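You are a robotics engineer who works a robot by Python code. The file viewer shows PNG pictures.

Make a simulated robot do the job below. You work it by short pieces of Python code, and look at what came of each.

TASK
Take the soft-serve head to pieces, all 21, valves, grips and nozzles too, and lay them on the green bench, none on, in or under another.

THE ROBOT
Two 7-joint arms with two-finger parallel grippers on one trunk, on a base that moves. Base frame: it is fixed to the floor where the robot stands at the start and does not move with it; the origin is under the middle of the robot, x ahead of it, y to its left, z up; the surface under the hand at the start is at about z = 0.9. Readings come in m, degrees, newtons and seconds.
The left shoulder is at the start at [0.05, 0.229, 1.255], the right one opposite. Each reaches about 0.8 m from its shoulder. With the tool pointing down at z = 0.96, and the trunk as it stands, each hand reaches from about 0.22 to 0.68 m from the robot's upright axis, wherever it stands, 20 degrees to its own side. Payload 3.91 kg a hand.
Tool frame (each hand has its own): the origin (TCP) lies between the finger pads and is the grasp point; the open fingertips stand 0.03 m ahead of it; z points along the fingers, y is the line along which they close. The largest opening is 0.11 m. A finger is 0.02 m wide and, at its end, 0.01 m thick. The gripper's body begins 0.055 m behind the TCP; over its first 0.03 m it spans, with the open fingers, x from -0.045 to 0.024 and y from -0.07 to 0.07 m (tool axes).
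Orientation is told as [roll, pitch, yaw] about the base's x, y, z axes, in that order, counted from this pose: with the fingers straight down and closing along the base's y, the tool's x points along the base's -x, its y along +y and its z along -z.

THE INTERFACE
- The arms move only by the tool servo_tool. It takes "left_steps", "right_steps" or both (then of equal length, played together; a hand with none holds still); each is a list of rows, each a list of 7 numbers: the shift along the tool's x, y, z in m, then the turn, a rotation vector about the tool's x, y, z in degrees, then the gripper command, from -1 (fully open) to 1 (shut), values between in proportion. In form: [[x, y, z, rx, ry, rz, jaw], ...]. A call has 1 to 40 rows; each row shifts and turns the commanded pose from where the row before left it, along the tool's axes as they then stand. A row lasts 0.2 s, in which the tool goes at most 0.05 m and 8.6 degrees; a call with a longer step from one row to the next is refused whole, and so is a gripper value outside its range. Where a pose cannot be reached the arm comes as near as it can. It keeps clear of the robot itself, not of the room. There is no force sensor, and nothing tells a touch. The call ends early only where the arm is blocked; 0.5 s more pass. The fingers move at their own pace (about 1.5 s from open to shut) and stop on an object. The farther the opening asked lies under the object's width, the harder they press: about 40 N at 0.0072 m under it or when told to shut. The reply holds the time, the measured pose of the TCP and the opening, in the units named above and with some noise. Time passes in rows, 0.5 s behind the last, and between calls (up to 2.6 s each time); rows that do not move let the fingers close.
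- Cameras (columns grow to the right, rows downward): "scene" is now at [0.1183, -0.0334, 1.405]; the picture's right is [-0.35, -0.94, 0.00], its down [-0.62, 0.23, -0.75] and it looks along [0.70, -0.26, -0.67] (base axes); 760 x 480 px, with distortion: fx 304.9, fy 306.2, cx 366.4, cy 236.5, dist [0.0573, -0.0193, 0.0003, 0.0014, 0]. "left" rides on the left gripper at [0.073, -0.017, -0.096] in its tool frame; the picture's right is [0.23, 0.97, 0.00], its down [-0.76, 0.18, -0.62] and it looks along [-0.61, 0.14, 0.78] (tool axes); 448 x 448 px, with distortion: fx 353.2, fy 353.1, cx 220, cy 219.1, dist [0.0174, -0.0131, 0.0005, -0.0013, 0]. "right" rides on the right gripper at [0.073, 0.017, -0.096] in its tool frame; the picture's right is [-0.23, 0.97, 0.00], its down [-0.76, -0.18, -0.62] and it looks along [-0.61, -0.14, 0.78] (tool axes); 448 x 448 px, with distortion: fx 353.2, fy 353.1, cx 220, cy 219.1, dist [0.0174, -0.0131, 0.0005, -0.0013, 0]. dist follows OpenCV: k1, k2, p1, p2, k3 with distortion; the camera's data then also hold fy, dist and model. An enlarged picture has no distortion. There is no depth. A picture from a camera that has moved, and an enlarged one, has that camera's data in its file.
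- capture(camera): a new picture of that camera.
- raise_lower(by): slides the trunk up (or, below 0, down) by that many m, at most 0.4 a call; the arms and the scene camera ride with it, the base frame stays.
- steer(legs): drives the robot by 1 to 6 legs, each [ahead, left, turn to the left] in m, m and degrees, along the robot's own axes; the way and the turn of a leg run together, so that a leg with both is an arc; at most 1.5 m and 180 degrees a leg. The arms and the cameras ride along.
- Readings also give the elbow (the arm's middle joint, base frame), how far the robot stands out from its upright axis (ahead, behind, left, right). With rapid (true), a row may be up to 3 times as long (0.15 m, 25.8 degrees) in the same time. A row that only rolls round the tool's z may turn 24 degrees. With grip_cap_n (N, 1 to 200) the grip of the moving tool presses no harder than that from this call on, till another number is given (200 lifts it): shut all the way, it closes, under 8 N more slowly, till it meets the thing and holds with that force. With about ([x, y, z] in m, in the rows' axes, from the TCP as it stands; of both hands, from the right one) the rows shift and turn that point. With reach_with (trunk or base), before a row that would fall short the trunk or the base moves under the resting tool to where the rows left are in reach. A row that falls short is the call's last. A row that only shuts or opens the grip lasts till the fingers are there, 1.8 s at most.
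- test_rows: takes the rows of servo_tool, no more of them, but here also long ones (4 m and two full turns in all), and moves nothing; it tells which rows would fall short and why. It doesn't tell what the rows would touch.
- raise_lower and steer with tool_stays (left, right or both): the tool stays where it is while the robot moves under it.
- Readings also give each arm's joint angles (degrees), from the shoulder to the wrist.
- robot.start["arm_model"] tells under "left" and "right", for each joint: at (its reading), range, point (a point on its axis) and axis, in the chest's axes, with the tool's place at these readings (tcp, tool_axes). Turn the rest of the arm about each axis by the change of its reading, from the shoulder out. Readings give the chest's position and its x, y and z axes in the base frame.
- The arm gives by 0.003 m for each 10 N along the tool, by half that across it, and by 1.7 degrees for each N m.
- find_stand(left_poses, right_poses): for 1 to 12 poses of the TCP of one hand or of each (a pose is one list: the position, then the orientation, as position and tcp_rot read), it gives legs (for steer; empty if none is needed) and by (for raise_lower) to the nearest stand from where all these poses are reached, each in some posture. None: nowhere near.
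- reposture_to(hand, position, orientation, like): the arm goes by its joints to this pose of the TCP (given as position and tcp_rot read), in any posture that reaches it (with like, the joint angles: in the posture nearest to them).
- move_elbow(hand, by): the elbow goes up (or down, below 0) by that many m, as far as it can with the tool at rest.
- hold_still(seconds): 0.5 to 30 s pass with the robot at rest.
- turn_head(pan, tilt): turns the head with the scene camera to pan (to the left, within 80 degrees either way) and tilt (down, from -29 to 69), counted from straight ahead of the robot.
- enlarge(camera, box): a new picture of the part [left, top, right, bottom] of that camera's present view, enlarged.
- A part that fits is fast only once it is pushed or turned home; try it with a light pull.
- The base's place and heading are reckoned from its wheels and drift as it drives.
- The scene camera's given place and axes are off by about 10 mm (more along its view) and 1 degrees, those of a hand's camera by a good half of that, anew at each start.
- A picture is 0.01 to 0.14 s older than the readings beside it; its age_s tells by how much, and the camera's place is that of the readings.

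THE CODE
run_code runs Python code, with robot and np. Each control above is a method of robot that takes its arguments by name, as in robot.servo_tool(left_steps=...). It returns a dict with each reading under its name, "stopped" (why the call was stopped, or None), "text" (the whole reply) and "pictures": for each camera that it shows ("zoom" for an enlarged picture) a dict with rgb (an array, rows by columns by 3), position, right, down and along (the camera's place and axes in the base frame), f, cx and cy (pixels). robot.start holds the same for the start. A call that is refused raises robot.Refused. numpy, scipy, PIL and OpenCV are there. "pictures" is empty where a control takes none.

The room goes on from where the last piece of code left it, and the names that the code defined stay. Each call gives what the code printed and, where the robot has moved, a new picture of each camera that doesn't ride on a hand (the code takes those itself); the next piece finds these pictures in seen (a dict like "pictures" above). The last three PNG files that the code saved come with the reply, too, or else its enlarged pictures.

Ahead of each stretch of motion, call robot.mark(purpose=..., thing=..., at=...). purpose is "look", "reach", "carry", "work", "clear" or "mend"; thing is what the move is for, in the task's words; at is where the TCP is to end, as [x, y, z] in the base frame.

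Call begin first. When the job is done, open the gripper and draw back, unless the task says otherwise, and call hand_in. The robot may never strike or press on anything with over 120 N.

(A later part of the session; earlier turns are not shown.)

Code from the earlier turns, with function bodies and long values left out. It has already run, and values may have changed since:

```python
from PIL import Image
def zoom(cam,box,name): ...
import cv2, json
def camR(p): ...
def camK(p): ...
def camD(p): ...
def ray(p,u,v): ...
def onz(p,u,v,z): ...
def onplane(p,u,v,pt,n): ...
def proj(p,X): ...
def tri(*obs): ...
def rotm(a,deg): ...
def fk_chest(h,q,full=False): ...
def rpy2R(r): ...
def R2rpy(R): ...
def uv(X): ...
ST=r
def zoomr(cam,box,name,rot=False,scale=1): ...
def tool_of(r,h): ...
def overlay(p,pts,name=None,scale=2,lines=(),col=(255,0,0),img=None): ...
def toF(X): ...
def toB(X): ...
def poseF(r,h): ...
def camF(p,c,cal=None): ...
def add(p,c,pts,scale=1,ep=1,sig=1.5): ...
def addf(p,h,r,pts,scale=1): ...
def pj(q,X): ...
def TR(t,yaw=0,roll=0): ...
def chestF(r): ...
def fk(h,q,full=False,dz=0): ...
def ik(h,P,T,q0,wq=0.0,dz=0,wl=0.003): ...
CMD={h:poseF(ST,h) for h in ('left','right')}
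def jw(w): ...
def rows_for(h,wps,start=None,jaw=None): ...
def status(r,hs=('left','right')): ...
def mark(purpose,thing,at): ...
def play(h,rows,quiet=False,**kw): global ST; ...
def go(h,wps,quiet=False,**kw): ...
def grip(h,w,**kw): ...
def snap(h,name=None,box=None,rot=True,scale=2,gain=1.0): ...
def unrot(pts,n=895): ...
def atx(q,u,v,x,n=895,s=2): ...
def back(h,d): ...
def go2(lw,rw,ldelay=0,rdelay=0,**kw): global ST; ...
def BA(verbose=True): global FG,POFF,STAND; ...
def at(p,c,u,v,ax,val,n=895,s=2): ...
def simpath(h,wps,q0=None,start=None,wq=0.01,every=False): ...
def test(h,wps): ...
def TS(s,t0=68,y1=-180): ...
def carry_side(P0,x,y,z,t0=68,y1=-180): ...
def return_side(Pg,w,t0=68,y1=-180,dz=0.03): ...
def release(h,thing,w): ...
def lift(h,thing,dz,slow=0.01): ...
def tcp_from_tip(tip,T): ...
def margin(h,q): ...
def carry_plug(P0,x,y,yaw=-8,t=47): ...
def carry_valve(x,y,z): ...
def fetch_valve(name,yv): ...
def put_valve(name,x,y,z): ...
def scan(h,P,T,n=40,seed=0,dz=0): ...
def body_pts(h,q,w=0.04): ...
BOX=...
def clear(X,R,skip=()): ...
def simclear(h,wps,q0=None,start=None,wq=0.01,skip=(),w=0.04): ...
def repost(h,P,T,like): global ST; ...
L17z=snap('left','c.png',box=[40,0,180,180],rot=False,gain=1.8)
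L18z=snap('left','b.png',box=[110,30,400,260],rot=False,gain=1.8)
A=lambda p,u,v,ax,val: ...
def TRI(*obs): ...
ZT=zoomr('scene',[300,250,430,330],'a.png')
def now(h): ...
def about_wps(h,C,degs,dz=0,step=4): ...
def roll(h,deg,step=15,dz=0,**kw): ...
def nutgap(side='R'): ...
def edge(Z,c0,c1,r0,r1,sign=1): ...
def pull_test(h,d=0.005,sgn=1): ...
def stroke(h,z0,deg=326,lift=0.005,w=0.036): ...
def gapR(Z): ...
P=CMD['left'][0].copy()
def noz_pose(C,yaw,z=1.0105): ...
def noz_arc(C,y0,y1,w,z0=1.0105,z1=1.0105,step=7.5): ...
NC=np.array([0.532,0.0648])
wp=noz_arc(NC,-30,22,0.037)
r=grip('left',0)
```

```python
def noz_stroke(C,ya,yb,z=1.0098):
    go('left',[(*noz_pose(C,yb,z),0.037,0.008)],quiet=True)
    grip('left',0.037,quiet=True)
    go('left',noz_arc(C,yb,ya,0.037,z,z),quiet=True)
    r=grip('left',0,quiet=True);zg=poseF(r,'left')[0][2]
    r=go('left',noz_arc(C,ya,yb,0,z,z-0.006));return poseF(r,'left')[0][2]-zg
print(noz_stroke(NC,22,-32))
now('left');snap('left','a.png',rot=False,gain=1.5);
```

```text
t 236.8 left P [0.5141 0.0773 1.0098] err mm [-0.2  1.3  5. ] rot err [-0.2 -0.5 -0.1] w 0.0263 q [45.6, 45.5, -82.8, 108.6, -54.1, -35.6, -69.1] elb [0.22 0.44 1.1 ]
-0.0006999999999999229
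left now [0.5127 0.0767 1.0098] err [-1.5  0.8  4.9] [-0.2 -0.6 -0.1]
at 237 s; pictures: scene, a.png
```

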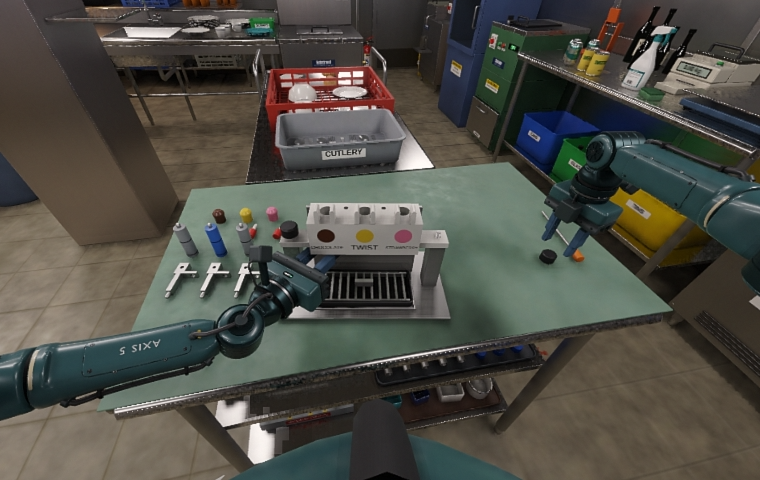

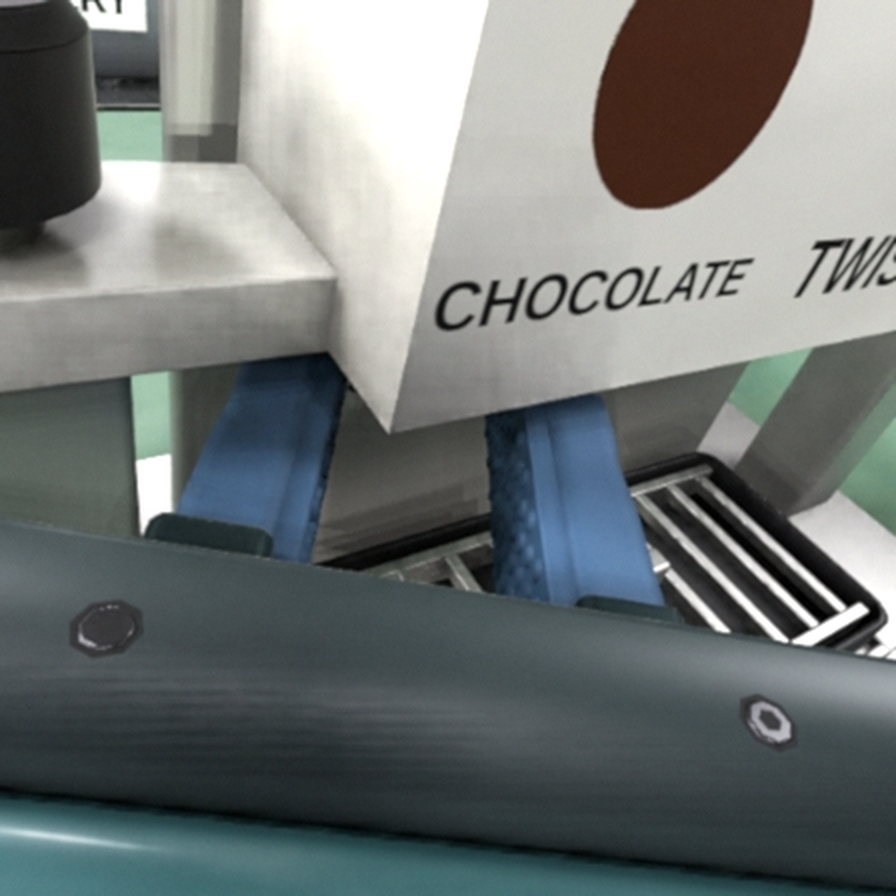

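```python
print('front rail L',TRI((ZT,'scene',104,296,0,1),(L18z,'left',159,654,0,2)))
print('rear rail L',TRI((ZT,'scene',124,138,0,1),(L18z,'left',198,476,0,2)))
print('rear rail R',TRI((ZT,'scene',620,139,0,1),(L18z,'left',832,604,0,2)))
print('rim L',TRI((ZT,'scene',68,350,0,1),(L18z,'left',91,729,0,2)))
print('tab top front R',TRI((ZT,'scene',426,192,0,1),(L17z,'left',779,521,0,2)))
print('tab top front L',TRI((ZT,'scene',321,192,0,1),(L17z,'left',808,690,0,2)))
print('tab top rear L',TRI((ZT,'scene',321,178,0,1),(L17z,'left',786,708,0,2)))
print('tab bot front L',TRI((ZT,'scene',321,220,0,1),(L17z,'left',877,712,0,2)))
q=camF(ZT,'scene')
for z in (0.93,): print([onz(q,*p,z) for p in [(86,300),(660,300),(370,313),(370,305),(370,120),(370,127),(104,300),(642,301)]])
print(onz(q,370,338,0.909))
```

```text
front rail L (array([0.4729, 0.0898, 0.9254]), [0.0001, 0.0001])
rear rail L (array([0.5429, 0.0904, 0.9239]), [0.0, 0.0])
rear rail R (array([ 0.5408, -0.0876,  0.9263]), [0.0001, 0.0001])
rim L (array([0.4616, 0.1015, 0.9109]), [0.0003, 0.0003])
tab top front R (array([ 0.5047, -0.0166,  0.9411]), [0.0006, 0.0006])
tab top front L (array([0.5038, 0.0188, 0.9423]), [0.0006, 0.0006])
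tab top rear L (array([0.5094, 0.0189, 0.9429]), [0.0007, 0.0007])
tab bot front L (array([0.5038, 0.0191, 0.9277]), [0.0009, 0.0009])
[array([0.4679, 0.0946, 0.93  ]), array([ 0.4679, -0.0928,  0.93  ]), array([0.4628, 0.0021, 0.93  ]), array([0.4659, 0.0021, 0.93  ]), array([0.5463, 0.0021, 0.93  ]), array([0.543 , 0.0021, 0.93  ]), array([0.4679, 0.0888, 0.93  ]), array([ 0.4675, -0.0868,  0.93  ])]
[0.4679 0.002  0.909 ]
at 237 s; pictures: none, as the robot has not moved
```

```python
mark('clear','left nozzle',[0.40,0.075,1.012])
go('left',[(*noz_pose(NC,-32,1.0098),0.04,0.008)],quiet=True)
grip('left',0.04,quiet=True)
P,T=CMD['left']
go('left',[(P-0.035*T[:,2],TR(88,-24,180),None,0.02),([0.40,0.075,1.012],TR(86,-4,180),0.045)])
L19z=snap('left','b.png',box=[180,20,380,130],rot=False,gain=2.2,scale=3)
for n in ('L','M'):
    q=camF(L19z,'left')
print({k:v for k,v in L19z.items() if k in('f','cx','cy')})
```

```text
t 239.6 left P [0.3997 0.0761 1.0143] err mm [-0.3  1.1  2.3] rot err [-0.1  0.3 -0.1] w 0.0452 q [32.2, 34.9, -86.9, 126.6, -51.6, -85.4, -93.0] elb [0.2  0.39 1.03]
{'f': 792.8, 'cx': 89.4, 'cy': 513.6}
at 240 s; pictures: scene, b.png
```

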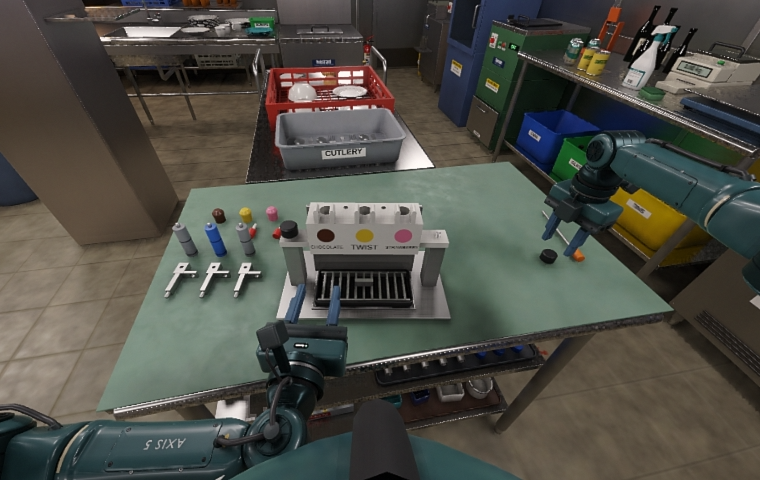

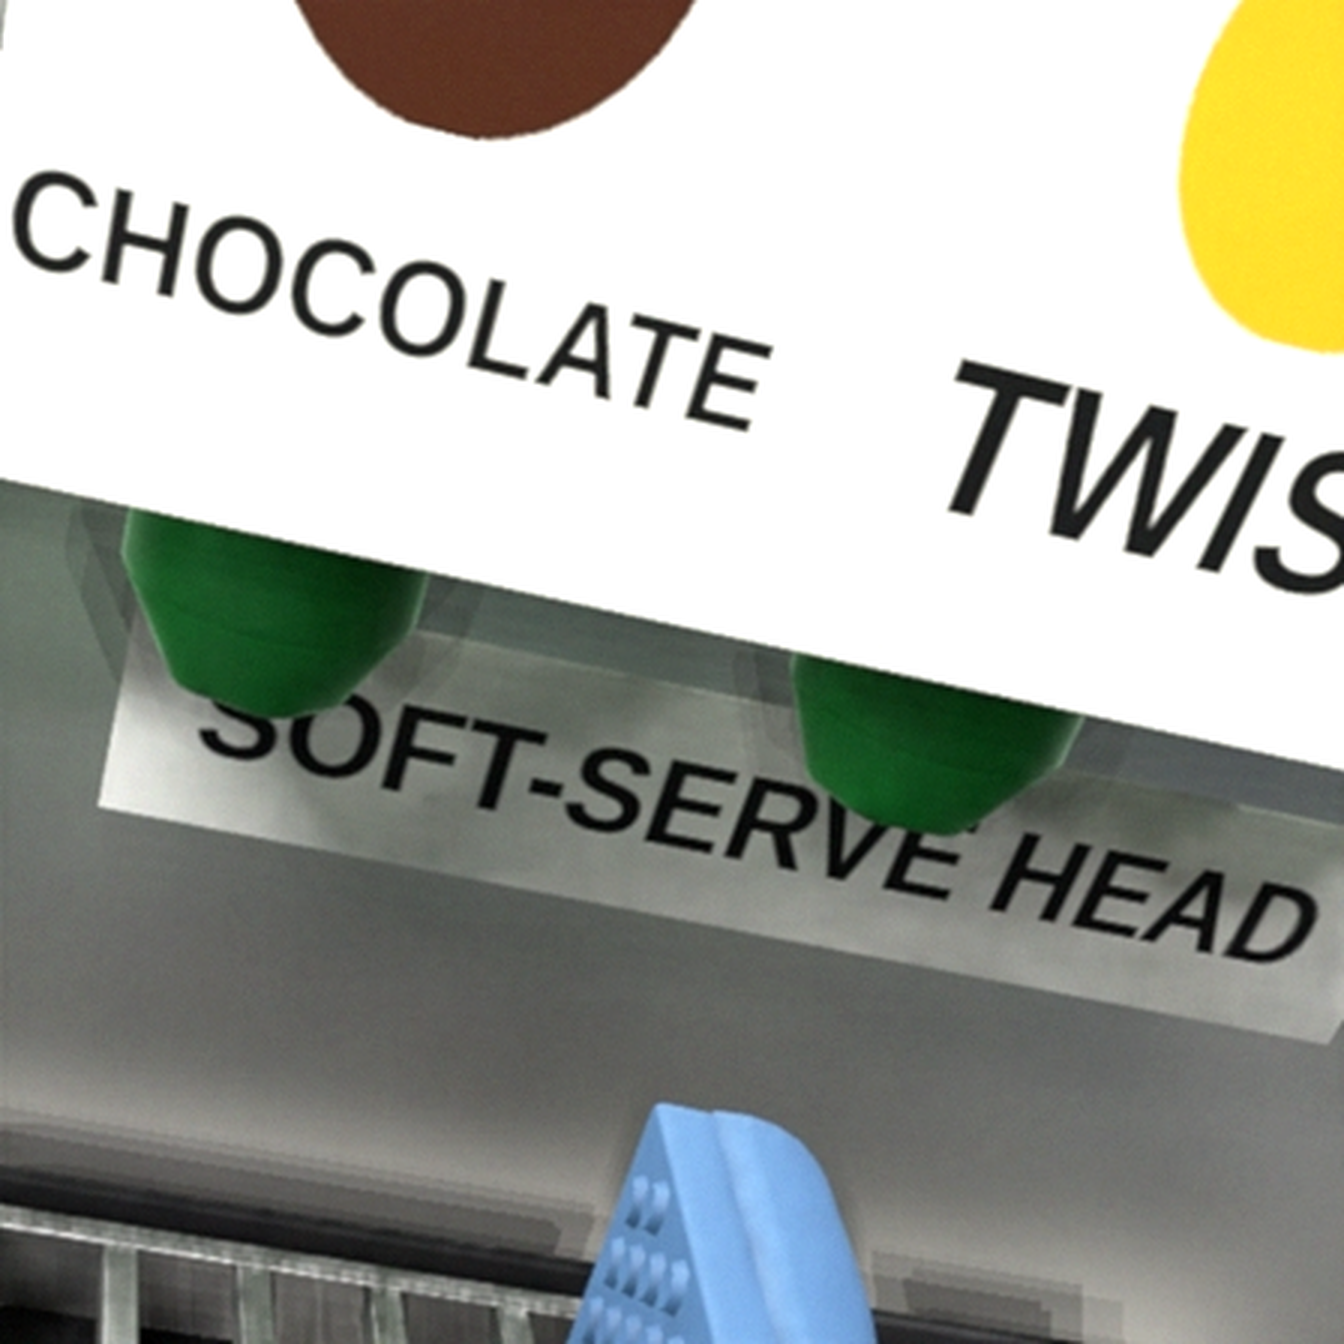

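```python
def rectify(p,c,x,ys,zs,res=0.0001):
    q=camF(p,c);Y,Zz=np.meshgrid(np.arange(ys[0],ys[1],-res),np.arange(zs[0],zs[1],-res))
    X=np.stack([np.full_like(Y,x),Y,Zz],-1).reshape(-1,3);c_=(X-q['position'])@camR(q)
    u=(q['f']*c_[:,0]/c_[:,2]+q['cx']).reshape(Y.shape);v=(q['f']*c_[:,1]/c_[:,2]+q['cy']).reshape(Y.shape)
    return cv2.remap(p['rgb'],u.astype(np.float32),v.astype(np.float32),cv2.INTER_CUBIC)
ims=[]
for p in (L18z,L19z):
    im=rectify(p,'left',0.5253,(0.09,-0.025),(1.02,0.99));ims.append(im)
    f=im.astype(float);g=(f[...,1]-(f[...,0]+f[...,2])/2)/(f.sum(2)+20)
    m=g>0.13
    out=[]
    for c0,c1 in ((200,290),(850,950)):
        prof=np.array([np.max(np.nonzero(m[:,c])[0]) for c in range(c0,c1)]);out.append(1.02-0.0001*np.sort(prof)[-40:].mean())
    print(out,'L-M mm',(out[0]-out[1])*1000)
Image.fromarray(np.clip(np.concatenate(ims,0)*2.2,0,255).astype(np.uint8)).save('a.png')
```

```text
[np.float64(1.0000675), np.float64(1.0000325)] L-M mm 0.03500000000000725
[np.float64(0.9976125), np.float64(0.9990675)] L-M mm -1.454999999999984
at 240 s; pictures: a.png
```

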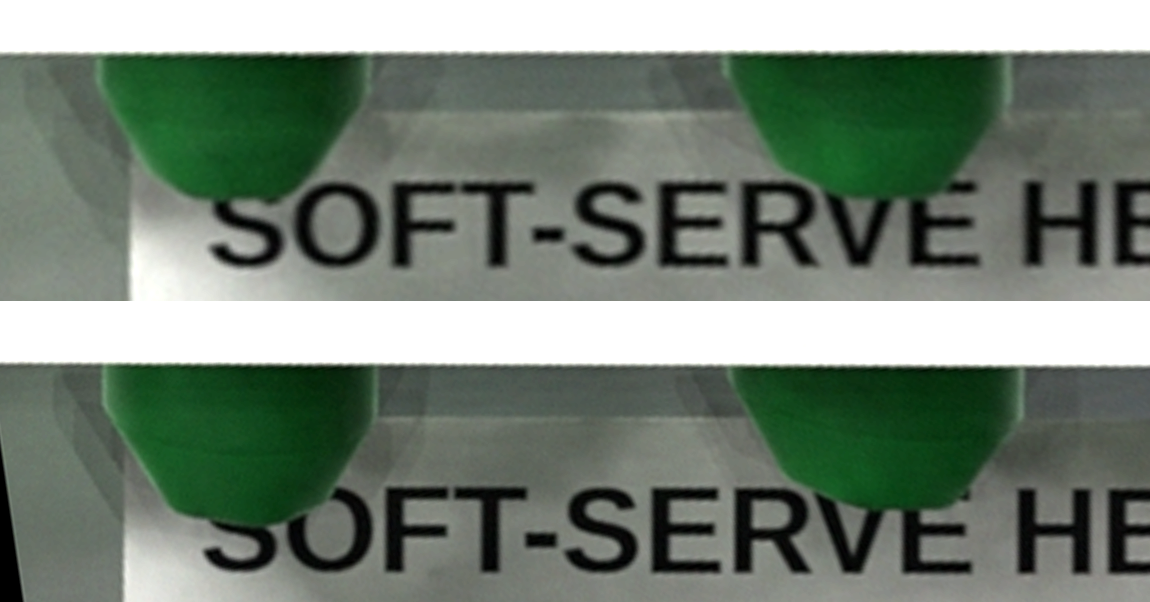

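```python
NL=np.array([0.5323,0.1356,1.0597])
for yaw in (-20,-40,-55):
    print(yaw);simclear('left',[([0.42,0.11,1.10],TR(55,yaw*0.3,180),0.04),([0.49,0.135,1.15],TR(20,yaw*0.75,180)),([NL[0],NL[1],1.135],TR(0,yaw,180)),([NL[0],NL[1],1.076],None)])
```

```text
-20
[0.42 0.11 1.1 ] [  48.   37.  -61.  141.   13. -100. -113.] err 0.0 margin 3 clear 0.042 head elb [0.25 0.4  1.09]
[0.49  0.135 1.15 ] [  89.   41.  -75.  108.   78.  -92. -129.] err 0.0 margin 7 clear 0.0 head elb [0.3  0.42 1.26]
[0.532 0.136 1.135] [  98.   29.  -89.   80.   96.  -96. -148.] err 0.0 margin 19 clear 0.0 head elb [0.33 0.36 1.29]
[0.532 0.136 1.076] [  94.   29.  -94.   81.   94.  -88. -148.] err 0.0 margin 23 clear -0.001 head elb [0.33 0.36 1.27]
-40
[0.42 0.11 1.1 ] [  52.   43.  -64.  142.   18.  -92. -113.] err 0.0 margin 2 clear 0.039 head elb [0.25 0.43 1.11]
[0.49  0.135 1.15 ] [  89.   43.  -75.  107.   82.  -88. -146.] err 0.0 margin 6 clear 0.0 head elb [0.3  0.42 1.25]
[0.532 0.136 1.135] [  98.   29.  -89.   80.   96.  -96. -168.] err 0.0 margin 4 clear 0.0 head elb [0.33 0.36 1.29]
[0.532 0.136 1.076] [  94.   29.  -94.   81.   94.  -89. -168.] err 0.0 margin 4 clear -0.001 head elb [0.33 0.36 1.27]
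-55
[0.42 0.11 1.1 ] [  54.   47.  -65.  142.   22.  -85. -114.] err 0.0 margin 1 clear 0.037 head elb [0.24 0.44 1.13]
[0.49  0.135 1.15 ] [  90.   44.  -77.  106.   87.  -84. -159.] err 0.0 margin 5 clear 0.0 head elb [0.29 0.43 1.26]
[0.532 0.136 1.135] [  94.   30.  -83.   86.   90.  -98. -172.] err 0.0148 margin 0 clear 0.0 head elb [0.33 0.36 1.28]
[0.532 0.136 1.076] [  94.   30.  -94.   87.   90.  -88. -172.] err 0.0138 margin 0 clear -0.002 head elb [0.33 0.37 1.27]
at 240 s; pictures: none, as the robot has not moved
```

```python
BOX['head']=([0.495,-0.105,0.997],[0.562,0.106,1.096]);BOX['lugs']=([0.495,-0.083,1.09],[0.517,0.084,1.124]);BOX['ears']=([0.515,-0.152,1.0],[0.55,0.152,1.06])
wp=[([0.44,0.13,1.085],TR(62,-8,180),0.04),([0.50,0.145,1.14],TR(25,-26,180)),([NL[0],NL[1],1.13],TR(0,-36,180)),([NL[0],NL[1],1.112],None,None,0.02)]
simclear('left',wp);r=test('left',wp)
mark('reach','left black nut',[NL[0],NL[1],1.076])
if 'every row' in r['text']:
    go('left',wp);L20=snap('left','a.png',gain=1.3)
```

```text
[0.44  0.13  1.085] [  46.   46.  -65.  140.    5.  -85. -111.] err 0.0 margin 4 clear 0.029 head elb [0.22 0.44 1.1 ]
[0.5   0.145 1.14 ] [  86.   45.  -74.  110.   76.  -84. -142.] err 0.0 margin 6 clear 0.007 head elb [0.29 0.44 1.24]
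[0.532 0.136 1.13 ] [  98.   29.  -90.   80.   96.  -95. -164.] err 0.0 margin 8 clear 0.004 head elb [0.33 0.36 1.29]
[0.532 0.136 1.112] [  97.   29.  -92.   81.   96.  -92. -164.] err 0.0 margin 8 clear 0.0 head elb [0.33 0.36 1.29]
15 every row is in reach
t 243.1 left P [0.5314 0.1358 1.1129] err mm [-0.9  0.2  0.9] rot err [ 0.2 -0.2 -0.2] w 0.0405 q [87.3, 27.9, -76.2, 80.6, 85.3, -102.1, -163.8] elb [0.34 0.35 1.24]
at 243 s; pictures: scene, a.png
```

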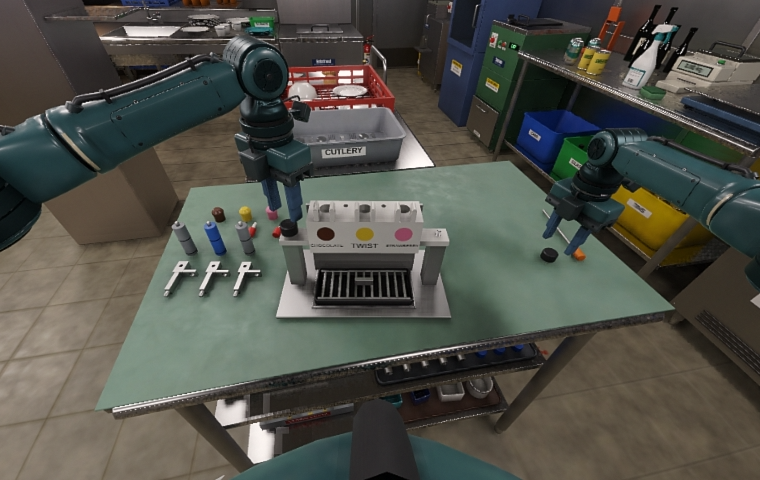

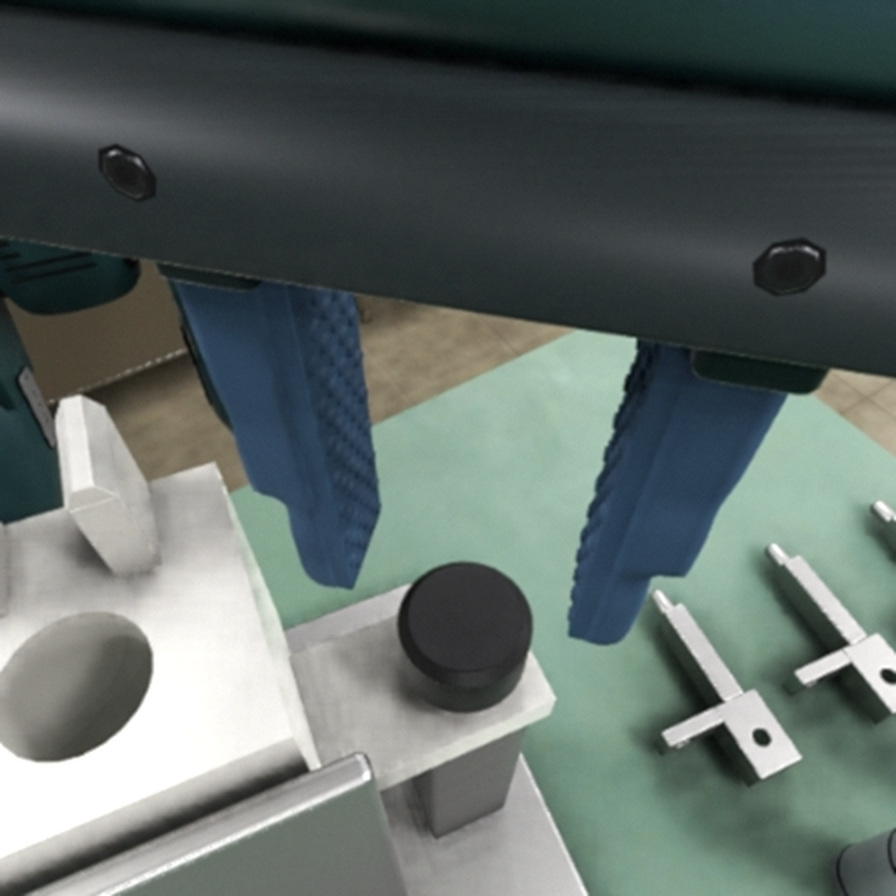

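```python
c=at(L20,'left',467,617,2,1.0597);print(c)
NLc=np.array([(c[0]+NL[0])/2,(c[1]+NL[1])/2])
go('left',[([*NLc,1.088],None,0.037,0.015),([*NLc,1.0765],None,None,0.006)])
r=grip('left',0);zg=poseF(r,'left')[0][2]
assert 0.027<r['left_width']<0.033
mark('work','left black nut',[*NLc,1.085])
r=play('left',[[0,0,-0.0012/15,0,0,-326/15,1.0]]*15)
L21=snap('left','a.png',gain=1.3)
z0=1.0776;NST=1
for i in range(2):
    rise=stroke('left',z0,lift=0.003);NST+=1;z0+=0.0011
    if rise>0.0032: break
ZL=zoomr('scene',[240,170,350,250],'b.png')
```

```text
[0.5313 0.1366 1.0597]
t 244.2 left P [0.5317 0.1359 1.0789] err mm [-0.1 -0.1  2.4] rot err [ 0.2 -0.2 -0.2] w 0.0376 q [83.8, 28.3, -77.3, 81.3, 82.8, -98.9, -164.0] elb [0.33 0.36 1.22]
t 244.8 left P [0.5317 0.1359 1.0786] err mm [-0.1 -0.1  2.1] rot err [ 0.2 -0.2 -0.2] w 0.0297 q [83.7, 28.4, -77.3, 81.3, 82.7, -98.8, -163.9] elb [0.33 0.36 1.22]
t 248.3 left P [0.5319 0.1351 1.0785] err mm [ 0.1 -1.   0.8] rot err [-0.  -0.2 -0.3] w 0.0297 q [78.8, 27.1, -68.9, 81.5, 77.3, -103.8, 161.2] elb [0.33 0.35 1.2 ]
t 256.0 left P [0.532  0.1354 1.0803] err mm [ 0.2 -0.7 -0.3] rot err [ 0.1 -0.1 -0.2] w 0.0298 q [78.9, 27.0, -69.0, 81.3, 77.3, -103.9, 161.2] elb [0.33 0.35 1.2 ]
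rise mm 1.3
t 263.3 left P [0.533  0.1349 1.0796] err mm [ 1.2 -1.2 -2.1] rot err [ 0.1  0.  -0.3] w 0.0297 q [79.1, 27.1, -69.5, 81.2, 77.7, -103.7, 161.1] elb [0.33 0.35 1.2 ]
rise mm -0.5
at 263 s; pictures: scene, a.png, b.png
```

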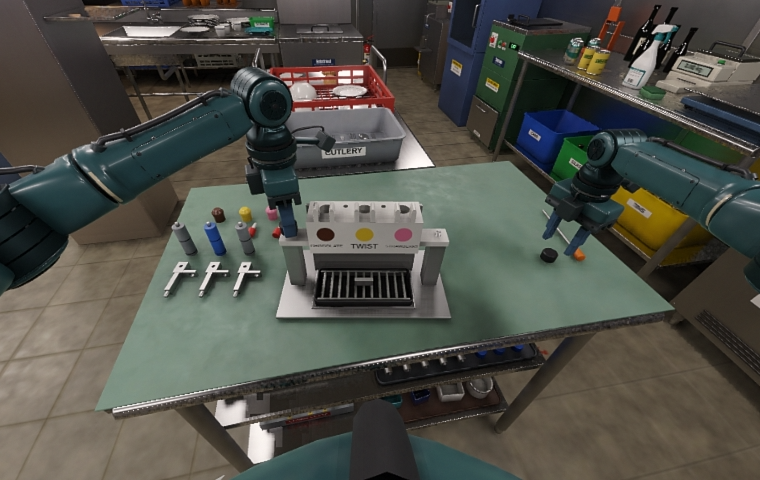

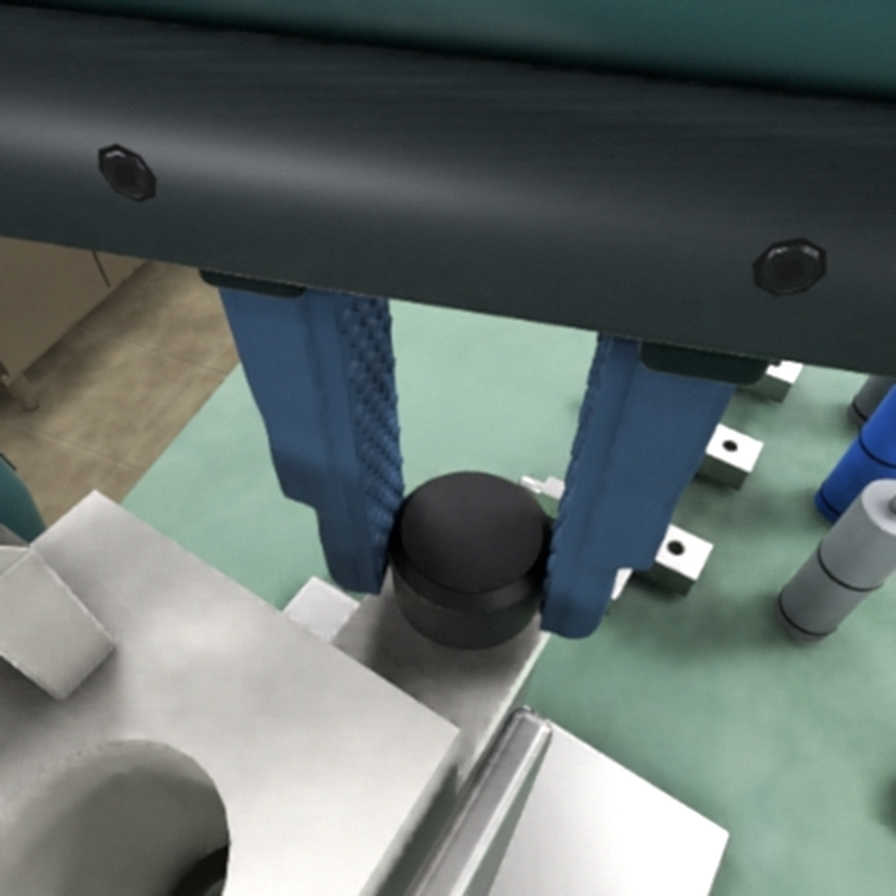

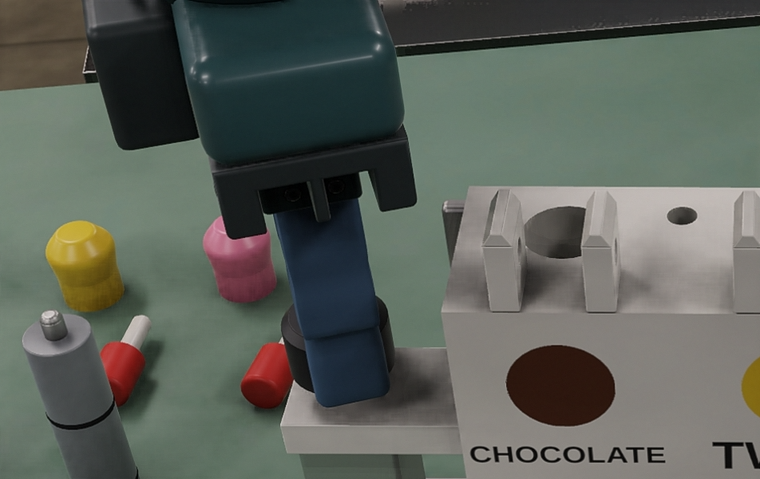

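```python
z0=1.0795
for i in range(3):
    rise=stroke('left',z0,lift=0.006);NST+=1;z0+=0.0011
    if rise>0.0035: break
print(NST)
ZL=zoomr('scene',[240,170,350,250],'b.png');snap('left','a.png',gain=1.3);
```

```text
t 270.9 left P [0.5307 0.1366 1.0816] err mm [-1.   0.5 -3.9] rot err [-0.1  0.1 -0.3] w 0.0296 q [79.8, 27.4, -70.0, 81.4, 78.6, -103.4, 161.3] elb [0.33 0.36 1.21]
rise mm 2.0
t 278.3 left P [0.5321 0.1366 1.0874] err mm [0.3 0.5 0.8] rot err [ 0.   0.2 -0.4] w 0.0292 q [81.4, 27.2, -71.0, 80.8, 79.8, -103.6, 161.2] elb [0.34 0.35 1.21]
rise mm 5.7
5
at 278 s; pictures: scene, b.png, a.png
```

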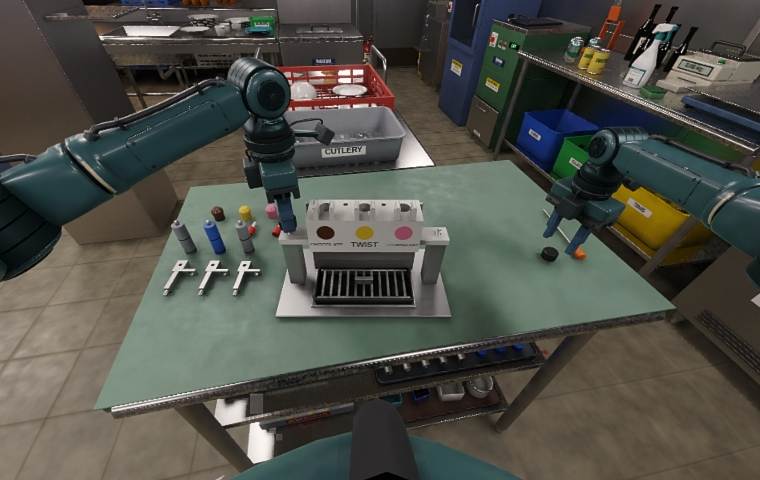

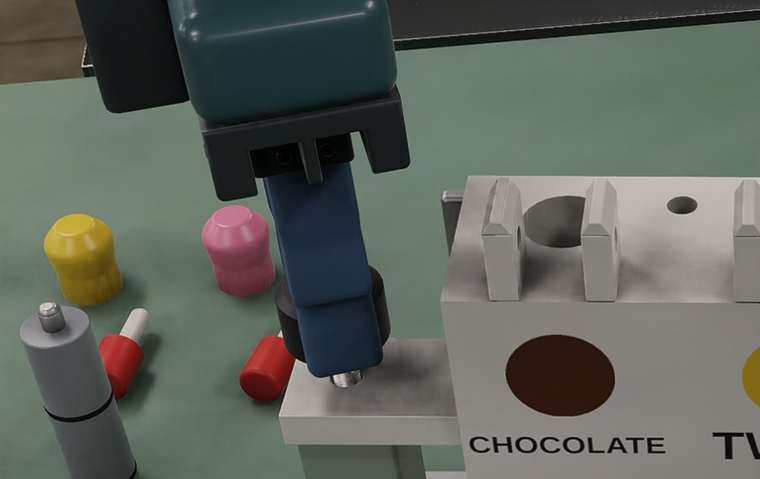

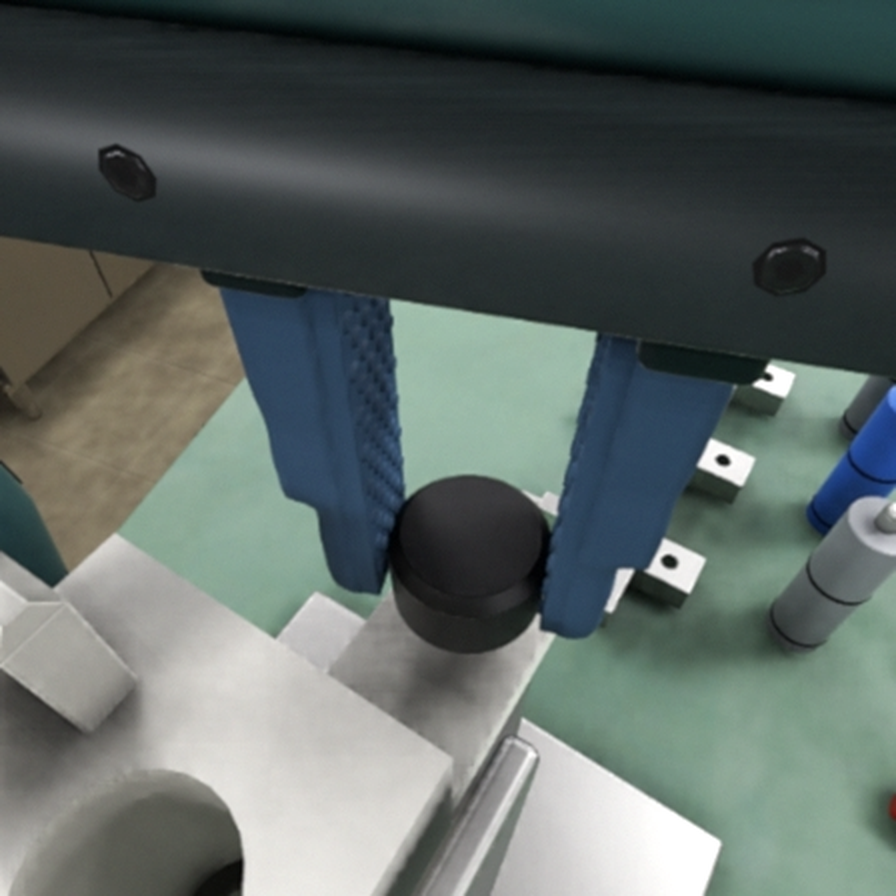

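```python
print(ST['chest position'],ST['trunk travel left (down, up)'])
P=CMD['left'][0]
mark('carry','left black nut',[0.385,0.335,0.94])
wp=[(P+[0,0,0.03],None,None,0.012),([0.49,0.21,1.115],TR(0,255,180)),([0.40,0.32,1.02],TR(0,200,180)),([0.385,0.335,0.954],TR(0,180,180),None,0.025),([0.385,0.335,0.94],None,None,0.005)]
simpath('left',wp);r=test('left',wp)
if 'every row' in r['text']:
    go('left',wp);snap('left','b.png',box=[140,70,300,230],gain=1.3,scale=1)
```

```text
[0.0253, -0.0585, 1.2472] [-0.47, 0.033]
[0.532 0.136 1.117] [ 95.  29. -88.  80.  94. -96. 162.] err 0.0 elb [0.33 0.36 1.27] wr [0.53 0.14 1.31]
[0.49  0.21  1.115] [103.  44. -98.  95. 100. -90. 125.] err 0.0 elb [0.28 0.43 1.3 ] wr [0.49 0.21 1.3 ]
[0.4  0.32 1.02] [ 90.  71. -98. 115.  87. -83.  65.] err 0.0 elb [0.17 0.52 1.25] wr [0.4  0.32 1.21]
[0.385 0.335 0.954] [ 78.  73. -96. 114.  79. -76.  43.] err 0.0 elb [0.16 0.52 1.22] wr [0.39 0.34 1.14]
[0.385 0.335 0.94 ] [ 72.  72. -91. 113.  77. -75.  43.] err 0.0 elb [0.16 0.52 1.21] wr [0.39 0.34 1.13]
21 every row is in reach
t 282.7 left P [0.3873 0.335  0.9402] err mm [ 2.3 -0.   0.2] rot err [ 0.   0.3 -0.4] w 0.0292 q [62.1, 71.9, -80.6, 112.4, 75.6, -77.6, 41.5] elb [0.16 0.52 1.2 ]
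at 283 s; pictures: scene, b.png
```

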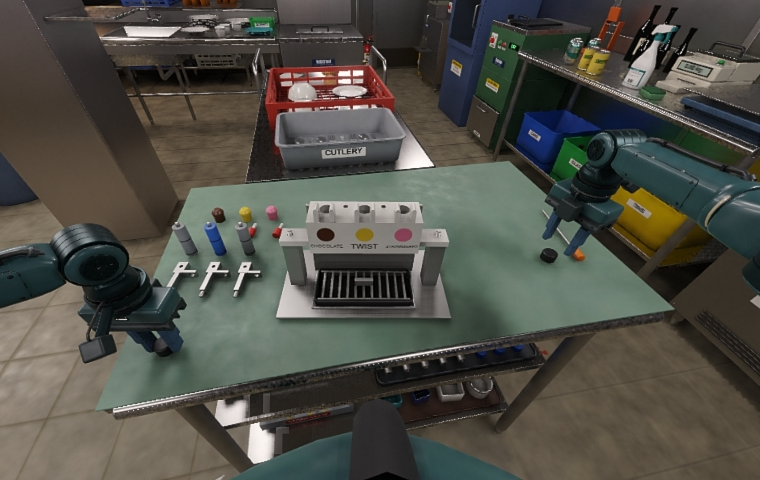

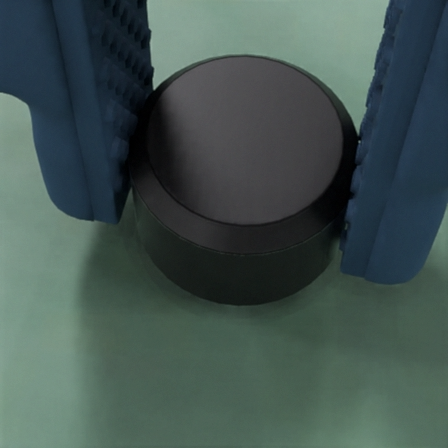

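```python
release('left','left black nut',0.044)
go('left',[(CMD['left'][0]+[0,0,0.04],None,None,0.02)],quiet=True)
BOX['ears']=([0.515,-0.152,1.0],[0.55,0.152,1.05])
for roll_ in (90,-90):
    for P in ([0.483,0.0334,1.06],[0.40,0.0334,1.06],[0.387,-0.005,0.965]):
        q,e,a=ik('right',np.array(P),TR(90,0,roll_),np.array([30,15,-70,105,-50,-75,-20. if roll_==90 else 150]),0.002)
        q2,e2,a2=ik('right',np.array(P),TR(90,0,roll_),np.array([30,15,-70,105,-50,-75,-20. if roll_==-90 else 150]),0.002)
        if e2+a2<e+a: q,e=q2,e2
        print(roll_,P,np.round(q),round(e,4),'cam side',TR(90,0,roll_)[:,0].round(1),np.round(fk('right',q,True)[2][3],2))
status(ST)
```

```text
90 [0.483, 0.0334, 1.06] [ 14.  -2. -54. 104. -64. -60. 152.] 0.0 cam side [-0.  1. -0.] [ 0.14 -0.2   0.96]
90 [0.4, 0.0334, 1.06] [  4.   0. -61. 115. -73. -65. 151.] 0.0 cam side [-0.  1. -0.] [ 0.08 -0.21  0.94]
90 [0.387, -0.005, 0.965] [ -3.  10. -59. 108. -83. -59. 171.] 0.0 cam side [-0.  1. -0.] [ 0.04 -0.26  0.94]
-90 [0.483, 0.0334, 1.06] [ 26.   5. -65. 104. -57. -72. -21.] 0.0 cam side [-0. -1. -0.] [ 0.19 -0.24  0.98]
-90 [0.4, 0.0334, 1.06] [ 11.   4. -67. 115. -69. -73. -27.] 0.0 cam side [-0. -1. -0.] [ 0.12 -0.23  0.95]
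-90 [0.387, -0.005, 0.965] [  4.  13. -66. 108. -78. -67.  -8.] 0.0 cam side [-0. -1. -0.] [ 0.08 -0.28  0.95]
left P [0.3854 0.3374 0.9815] err mm [0.4 2.4 1.5] rot err [-0.1 -0.2 -0.3] w 0.0443 q [65.4, 74.0, -77.4, 115.6, 79.0, -82.7, 41.8] elb [0.15 0.52 1.21]
right P [ 0.598  -0.4151  0.9815] err mm [-2.  -0.1 -1.3] rot err [-0.  -0.1 -0.1] w 0.0439 q [79.0, 38.4, -82.7, 41.3, 83.9, -83.7, -112.5] elb [ 0.3  -0.41  1.21]
at 284 s; pictures: scene
```

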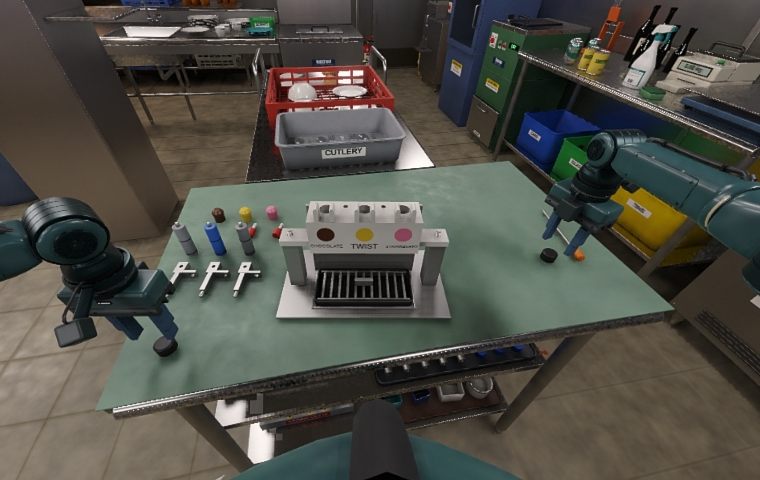

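```python
TG=TR(90,0,90);TF=TR(90,0,-90)
qr=np.array(ST['right_joint angles']);PHg=np.array([0.483,0.0334,1.0598])
qh,e,_=ik('right',np.array([0.41,0.03,1.06]),TG,np.array([15,5,-68,113,-68,-72,155.]),0.01);print(qh,e)
pos=[[0.56,-0.40,1.03],[0.50,-0.35,1.06],[0.45,-0.27,1.07],[0.42,-0.18,1.07],[0.405,-0.07,1.065]]
wh=[(p,fk('right',qr+(qh-qr)*(i+1)/6)[1],0.09) for i,p in enumerate(pos)]+[([0.425,0.0334,1.06],TG)]
simclear('right',wh,w=0.09)
def rollwps(P0,P1,r0,r1,n,t=90): return [(np.array(P0)+(np.array(P1)-P0)*i/n,TR(t,0,r0+(r1-r0)*i/n)) for i in range(1,n+1)]
chain=wh+[(PHg,None),(PHg+[0,0,0.035],None),([0.385,0.0,1.12],None)]+rollwps([0.385,0,1.12],[0.385,-0.005,1.12],90,-90,4)+[([0.387,-0.005,0.965],None)]
test('right',chain);
```

```text
[ 10.4918   3.36   -64.1912 114.3896 -68.2932 -70.682  152.8836] 9.430502144509702e-07
[ 0.56 -0.4   1.03] [ 86.  48. -91.  72.  72. -90. -67.] err 0.0 margin 25 clear 0.063 bench elb [ 0.27 -0.45  1.24]
[ 0.5  -0.35  1.06] [ 90.  57. -95. 105.  60. -92. -21.] err 0.0 margin 23 clear 0.098 bench elb [ 0.23 -0.48  1.25]
[ 0.45 -0.27  1.07] [ 86.  59. -94. 130.  44. -92.  29.] err 0.0 margin 14 clear 0.103 plate elb [ 0.22 -0.49  1.24]
[ 0.42 -0.18  1.07] [ 73.  52. -92. 142.  17. -95.  79.] err 0.0 margin 2 clear 0.051 head elb [ 0.25 -0.46  1.19]
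[ 0.405 -0.07   1.065] [ 34.  29. -73. 136. -28. -95. 106.] err 0.0 margin 2 clear 0.046 head elb [ 0.21 -0.36  1.02]
[0.425 0.033 1.06 ] [  7.  -0. -59. 112. -70. -64. 151.] err 0.0 margin 10 clear 0.04 lugs elb [ 0.1  -0.21  0.95]
14 every row is in reach
at 284 s; pictures: scene
```

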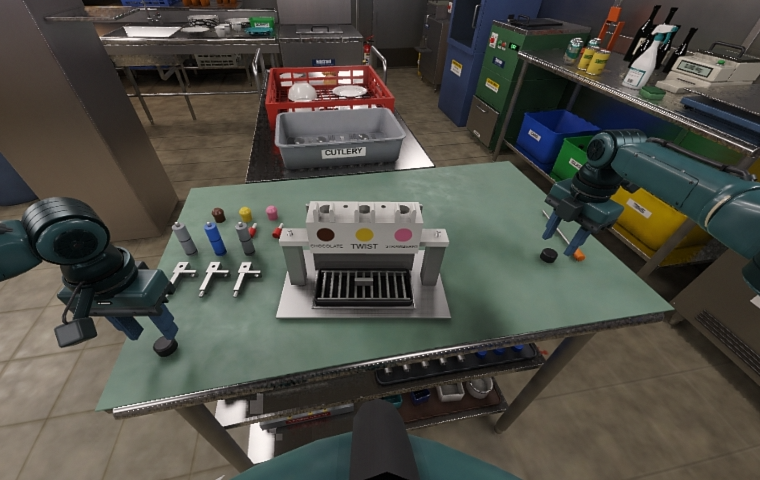

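```python
pos=[[0.56,-0.40,1.02],[0.505,-0.35,1.045],[0.46,-0.27,1.05],[0.435,-0.18,1.05],[0.42,-0.07,1.055]]
wh=[(p,fk('right',qr+(qh-qr)*(i+1)/6)[1],0.09,0.045,8.5) for i,p in enumerate(pos)]+[([0.435,0.0334,1.06],TG,0.09,0.045,8.5)]
simclear('right',wh,w=0.09);r=test('right',wh)
mark('reach','soft-serve head body',PHg)
if 'every row' in r['text']:
    go('right',wh);R10=snap('right','a.png',rot=False,gain=1.4)
```

```text
[ 0.56 -0.4   1.02] [ 85.  47. -91.  71.  71. -89. -67.] err 0.0 margin 26 clear 0.06 bench elb [ 0.27 -0.44  1.23]
[ 0.505 -0.35   1.045] [ 87.  57. -94. 104.  58. -91. -21.] err 0.0 margin 24 clear 0.087 bench elb [ 0.23 -0.48  1.24]
[ 0.46 -0.27  1.05] [ 82.  58. -93. 127.  40. -91.  28.] err 0.0 margin 17 clear 0.089 bench elb [ 0.22 -0.48  1.23]
[ 0.435 -0.18   1.05 ] [ 67.  51. -88. 137.  13. -92.  76.] err 0.0 margin 7 clear 0.038 head elb [ 0.24 -0.46  1.17]
[ 0.42  -0.07   1.055] [ 32.  28. -70. 133. -28. -90. 105.] err 0.0 margin 6 clear 0.031 head elb [ 0.2  -0.36  1.02]
[0.435 0.033 1.06 ] [  8.  -1. -58. 111. -69. -63. 151.] err 0.0 margin 13 clear 0.03 lugs elb [ 0.1  -0.21  0.95]
33 every row is in reach
t 291.3 right P [0.4368 0.0348 1.059 ] err mm [ 1.8  1.4 -1. ] rot err [ 0.1  0.2 -0.7] w 0.0901 q [32.2, 8.6, -78.5, 109.8, -54.4, -87.2, 164.6] elb [ 0.22 -0.26  1.  ]
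at 291 s; pictures: scene, a.png
```

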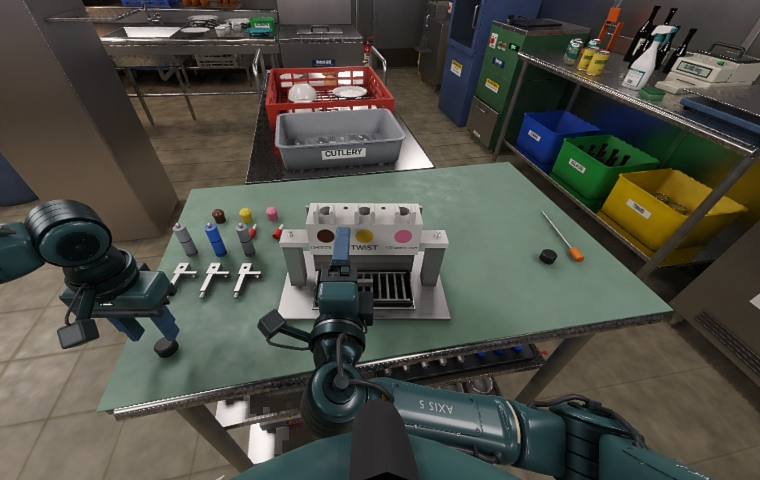

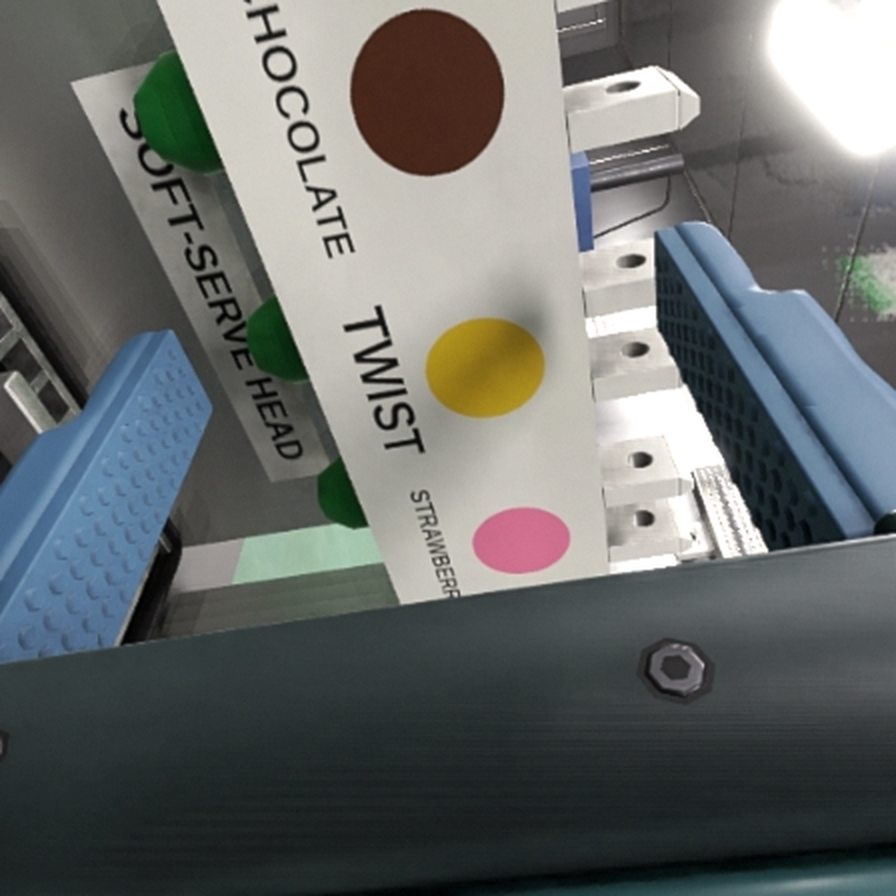

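```python
for x in (0.496,):
    print([at(R10,'right',*p,0,x,n=None) for p in [(427,92),(485,367),(521,540)]])
    print('top',[at(R10,'right',*p,0,x,n=None) for p in [(556,5),(570,152),(584,296),(608,570)]])
    print('bot',[at(R10,'right',*p,0,x,n=None) for p in [(160,3),(221,170),(305,378),(399,603)]])
    print('lug faces',[at(R10,'right',*p,0,x,n=None) for p in [(566,118),(570,152),(584,292),(586,318)]])
now('right');
```

```text
[array([0.496 , 0.0678, 1.069 ]), array([0.496 , 0.0021, 1.0688]), array([ 0.496 , -0.0637,  1.0684])]
top [array([0.496 , 0.077 , 1.0953]), array([0.496 , 0.0504, 1.0952]), array([0.496 , 0.0168, 1.0951]), array([ 0.496 , -0.0837,  1.0939])]
bot [array([0.496 , 0.0926, 1.0248]), array([0.496 , 0.0622, 1.0234]), array([0.496 , 0.0085, 1.023 ]), array([ 0.496 , -0.086 ,  1.0234])]
lug faces [array([0.496 , 0.0572, 1.095 ]), array([0.496 , 0.0504, 1.0952]), array([0.496 , 0.0178, 1.0952]), array([0.496 , 0.0108, 1.095 ])]
right now [0.4367 0.0334 1.058 ] err [ 1.7 -0.  -2. ] [ 0.1  0.2 -0.7]
at 291 s; pictures: none, as the robot has not moved
```

```python
PHg=np.array([0.4828,0.0338,1.0598])
go('right',[([0.468,0.0338,1.0598],None,0.086,0.02),(PHg,None,None,0.008)])
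R11=snap('right','a.png',rot=False,gain=1.4,scale=1)
r=grip('right',0)
assert 0.066<r['right_width']<0.075
GR=poseF(r,'right')
mark('work','soft-serve head body',PHg+[0,0,0.035])
go('right',[(PHg+[0,0,0.012],None,None,0.004)])
now('right')
R12=snap('right','b.png',rot=False,gain=1.4,scale=1)
zoomr('scene',[270,180,460,300],'c.png');
```

```text
t 292.4 right P [0.4852 0.0331 1.0587] err mm [ 2.4 -0.7 -1.1] rot err [ 0.1  0.2 -0.7] w 0.0861 q [29.8, 6.0, -68.8, 103.1, -54.5, -76.3, 162.9] elb [ 0.2  -0.24  0.99]
t 293.4 right P [0.484  0.0335 1.0603] err mm [ 1.2 -0.3  0.5] rot err [ 0.2 -0.2 -0.8] w 0.0698 q [29.8, 6.1, -68.9, 103.0, -54.9, -76.1, 163.2] elb [ 0.21 -0.24  0.99]
t 294.7 right P [0.4839 0.033  1.07  ] err mm [ 1.1 -0.8 -1.8] rot err [ 0.1  0.5 -0.4] w 0.0698 q [30.2, 5.9, -67.9, 105.0, -53.0, -76.6, 160.5] elb [ 0.21 -0.24  0.99]
right now [0.485  0.0352 1.0702] err [ 2.2  1.4 -1.6] [ 0.3  0.5 -0.4]
at 295 s; pictures: scene, a.png, b.png, c.png
```

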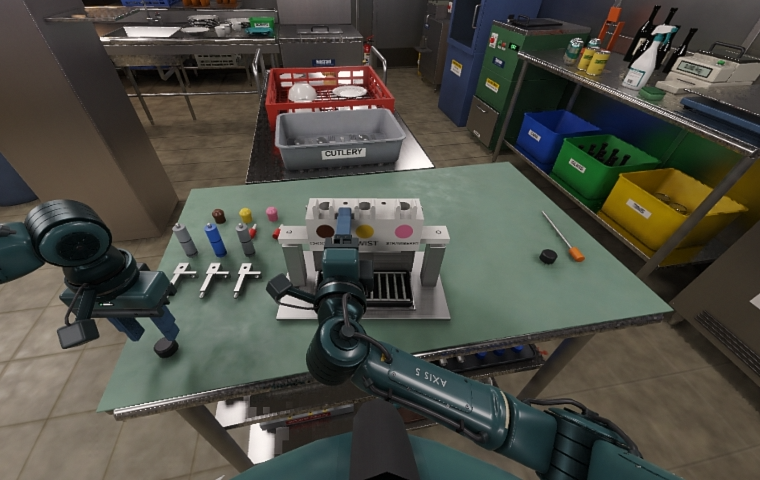

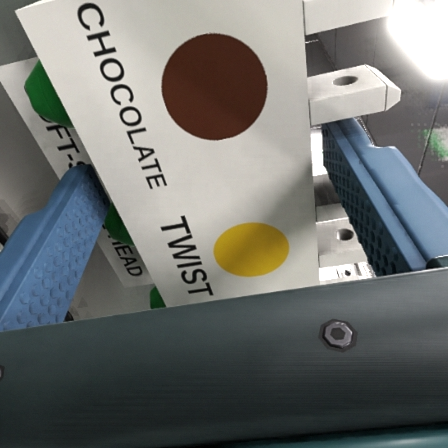

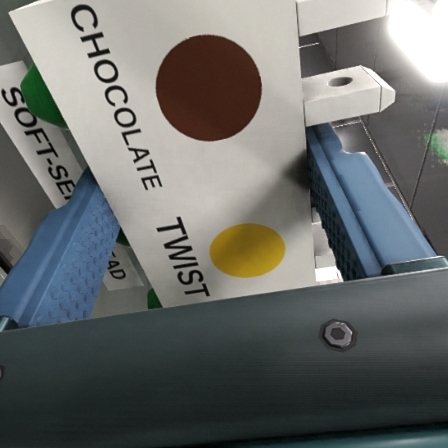

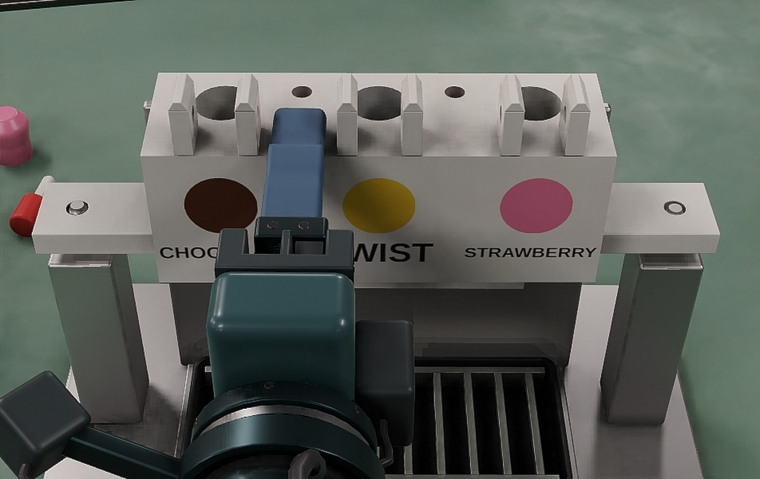

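```python
go('right',[(PHg+[0,0,0.034],None,None,0.008)],quiet=True)
mark('carry','soft-serve head body',[0.388,-0.005,0.966])
go('right',[([0.44,0.02,1.097],None,None,0.02),([0.39,0.0,1.095],None,None,0.025)])
zoomr('scene',[250,150,480,330],'c.png');R13=snap('right','b.png',rot=False,gain=1.4,scale=1)
wp=rollwps([0.39,0,1.095],[0.388,-0.005,1.075],90,-90,4)
test('right',wp+[([0.388,-0.005,0.966],None)]);
```

```text
t 298.0 right P [0.3919 0.0004 1.0932] err mm [ 1.9  0.4 -1.8] rot err [ 0.2  0.1 -0.3] w 0.0698 q [22.4, 11.3, -73.7, 124.5, -60.2, -86.4, 152.7] elb [ 0.17 -0.27  0.97]
27 every row is in reach
at 298 s; pictures: scene, c.png, b.png
```

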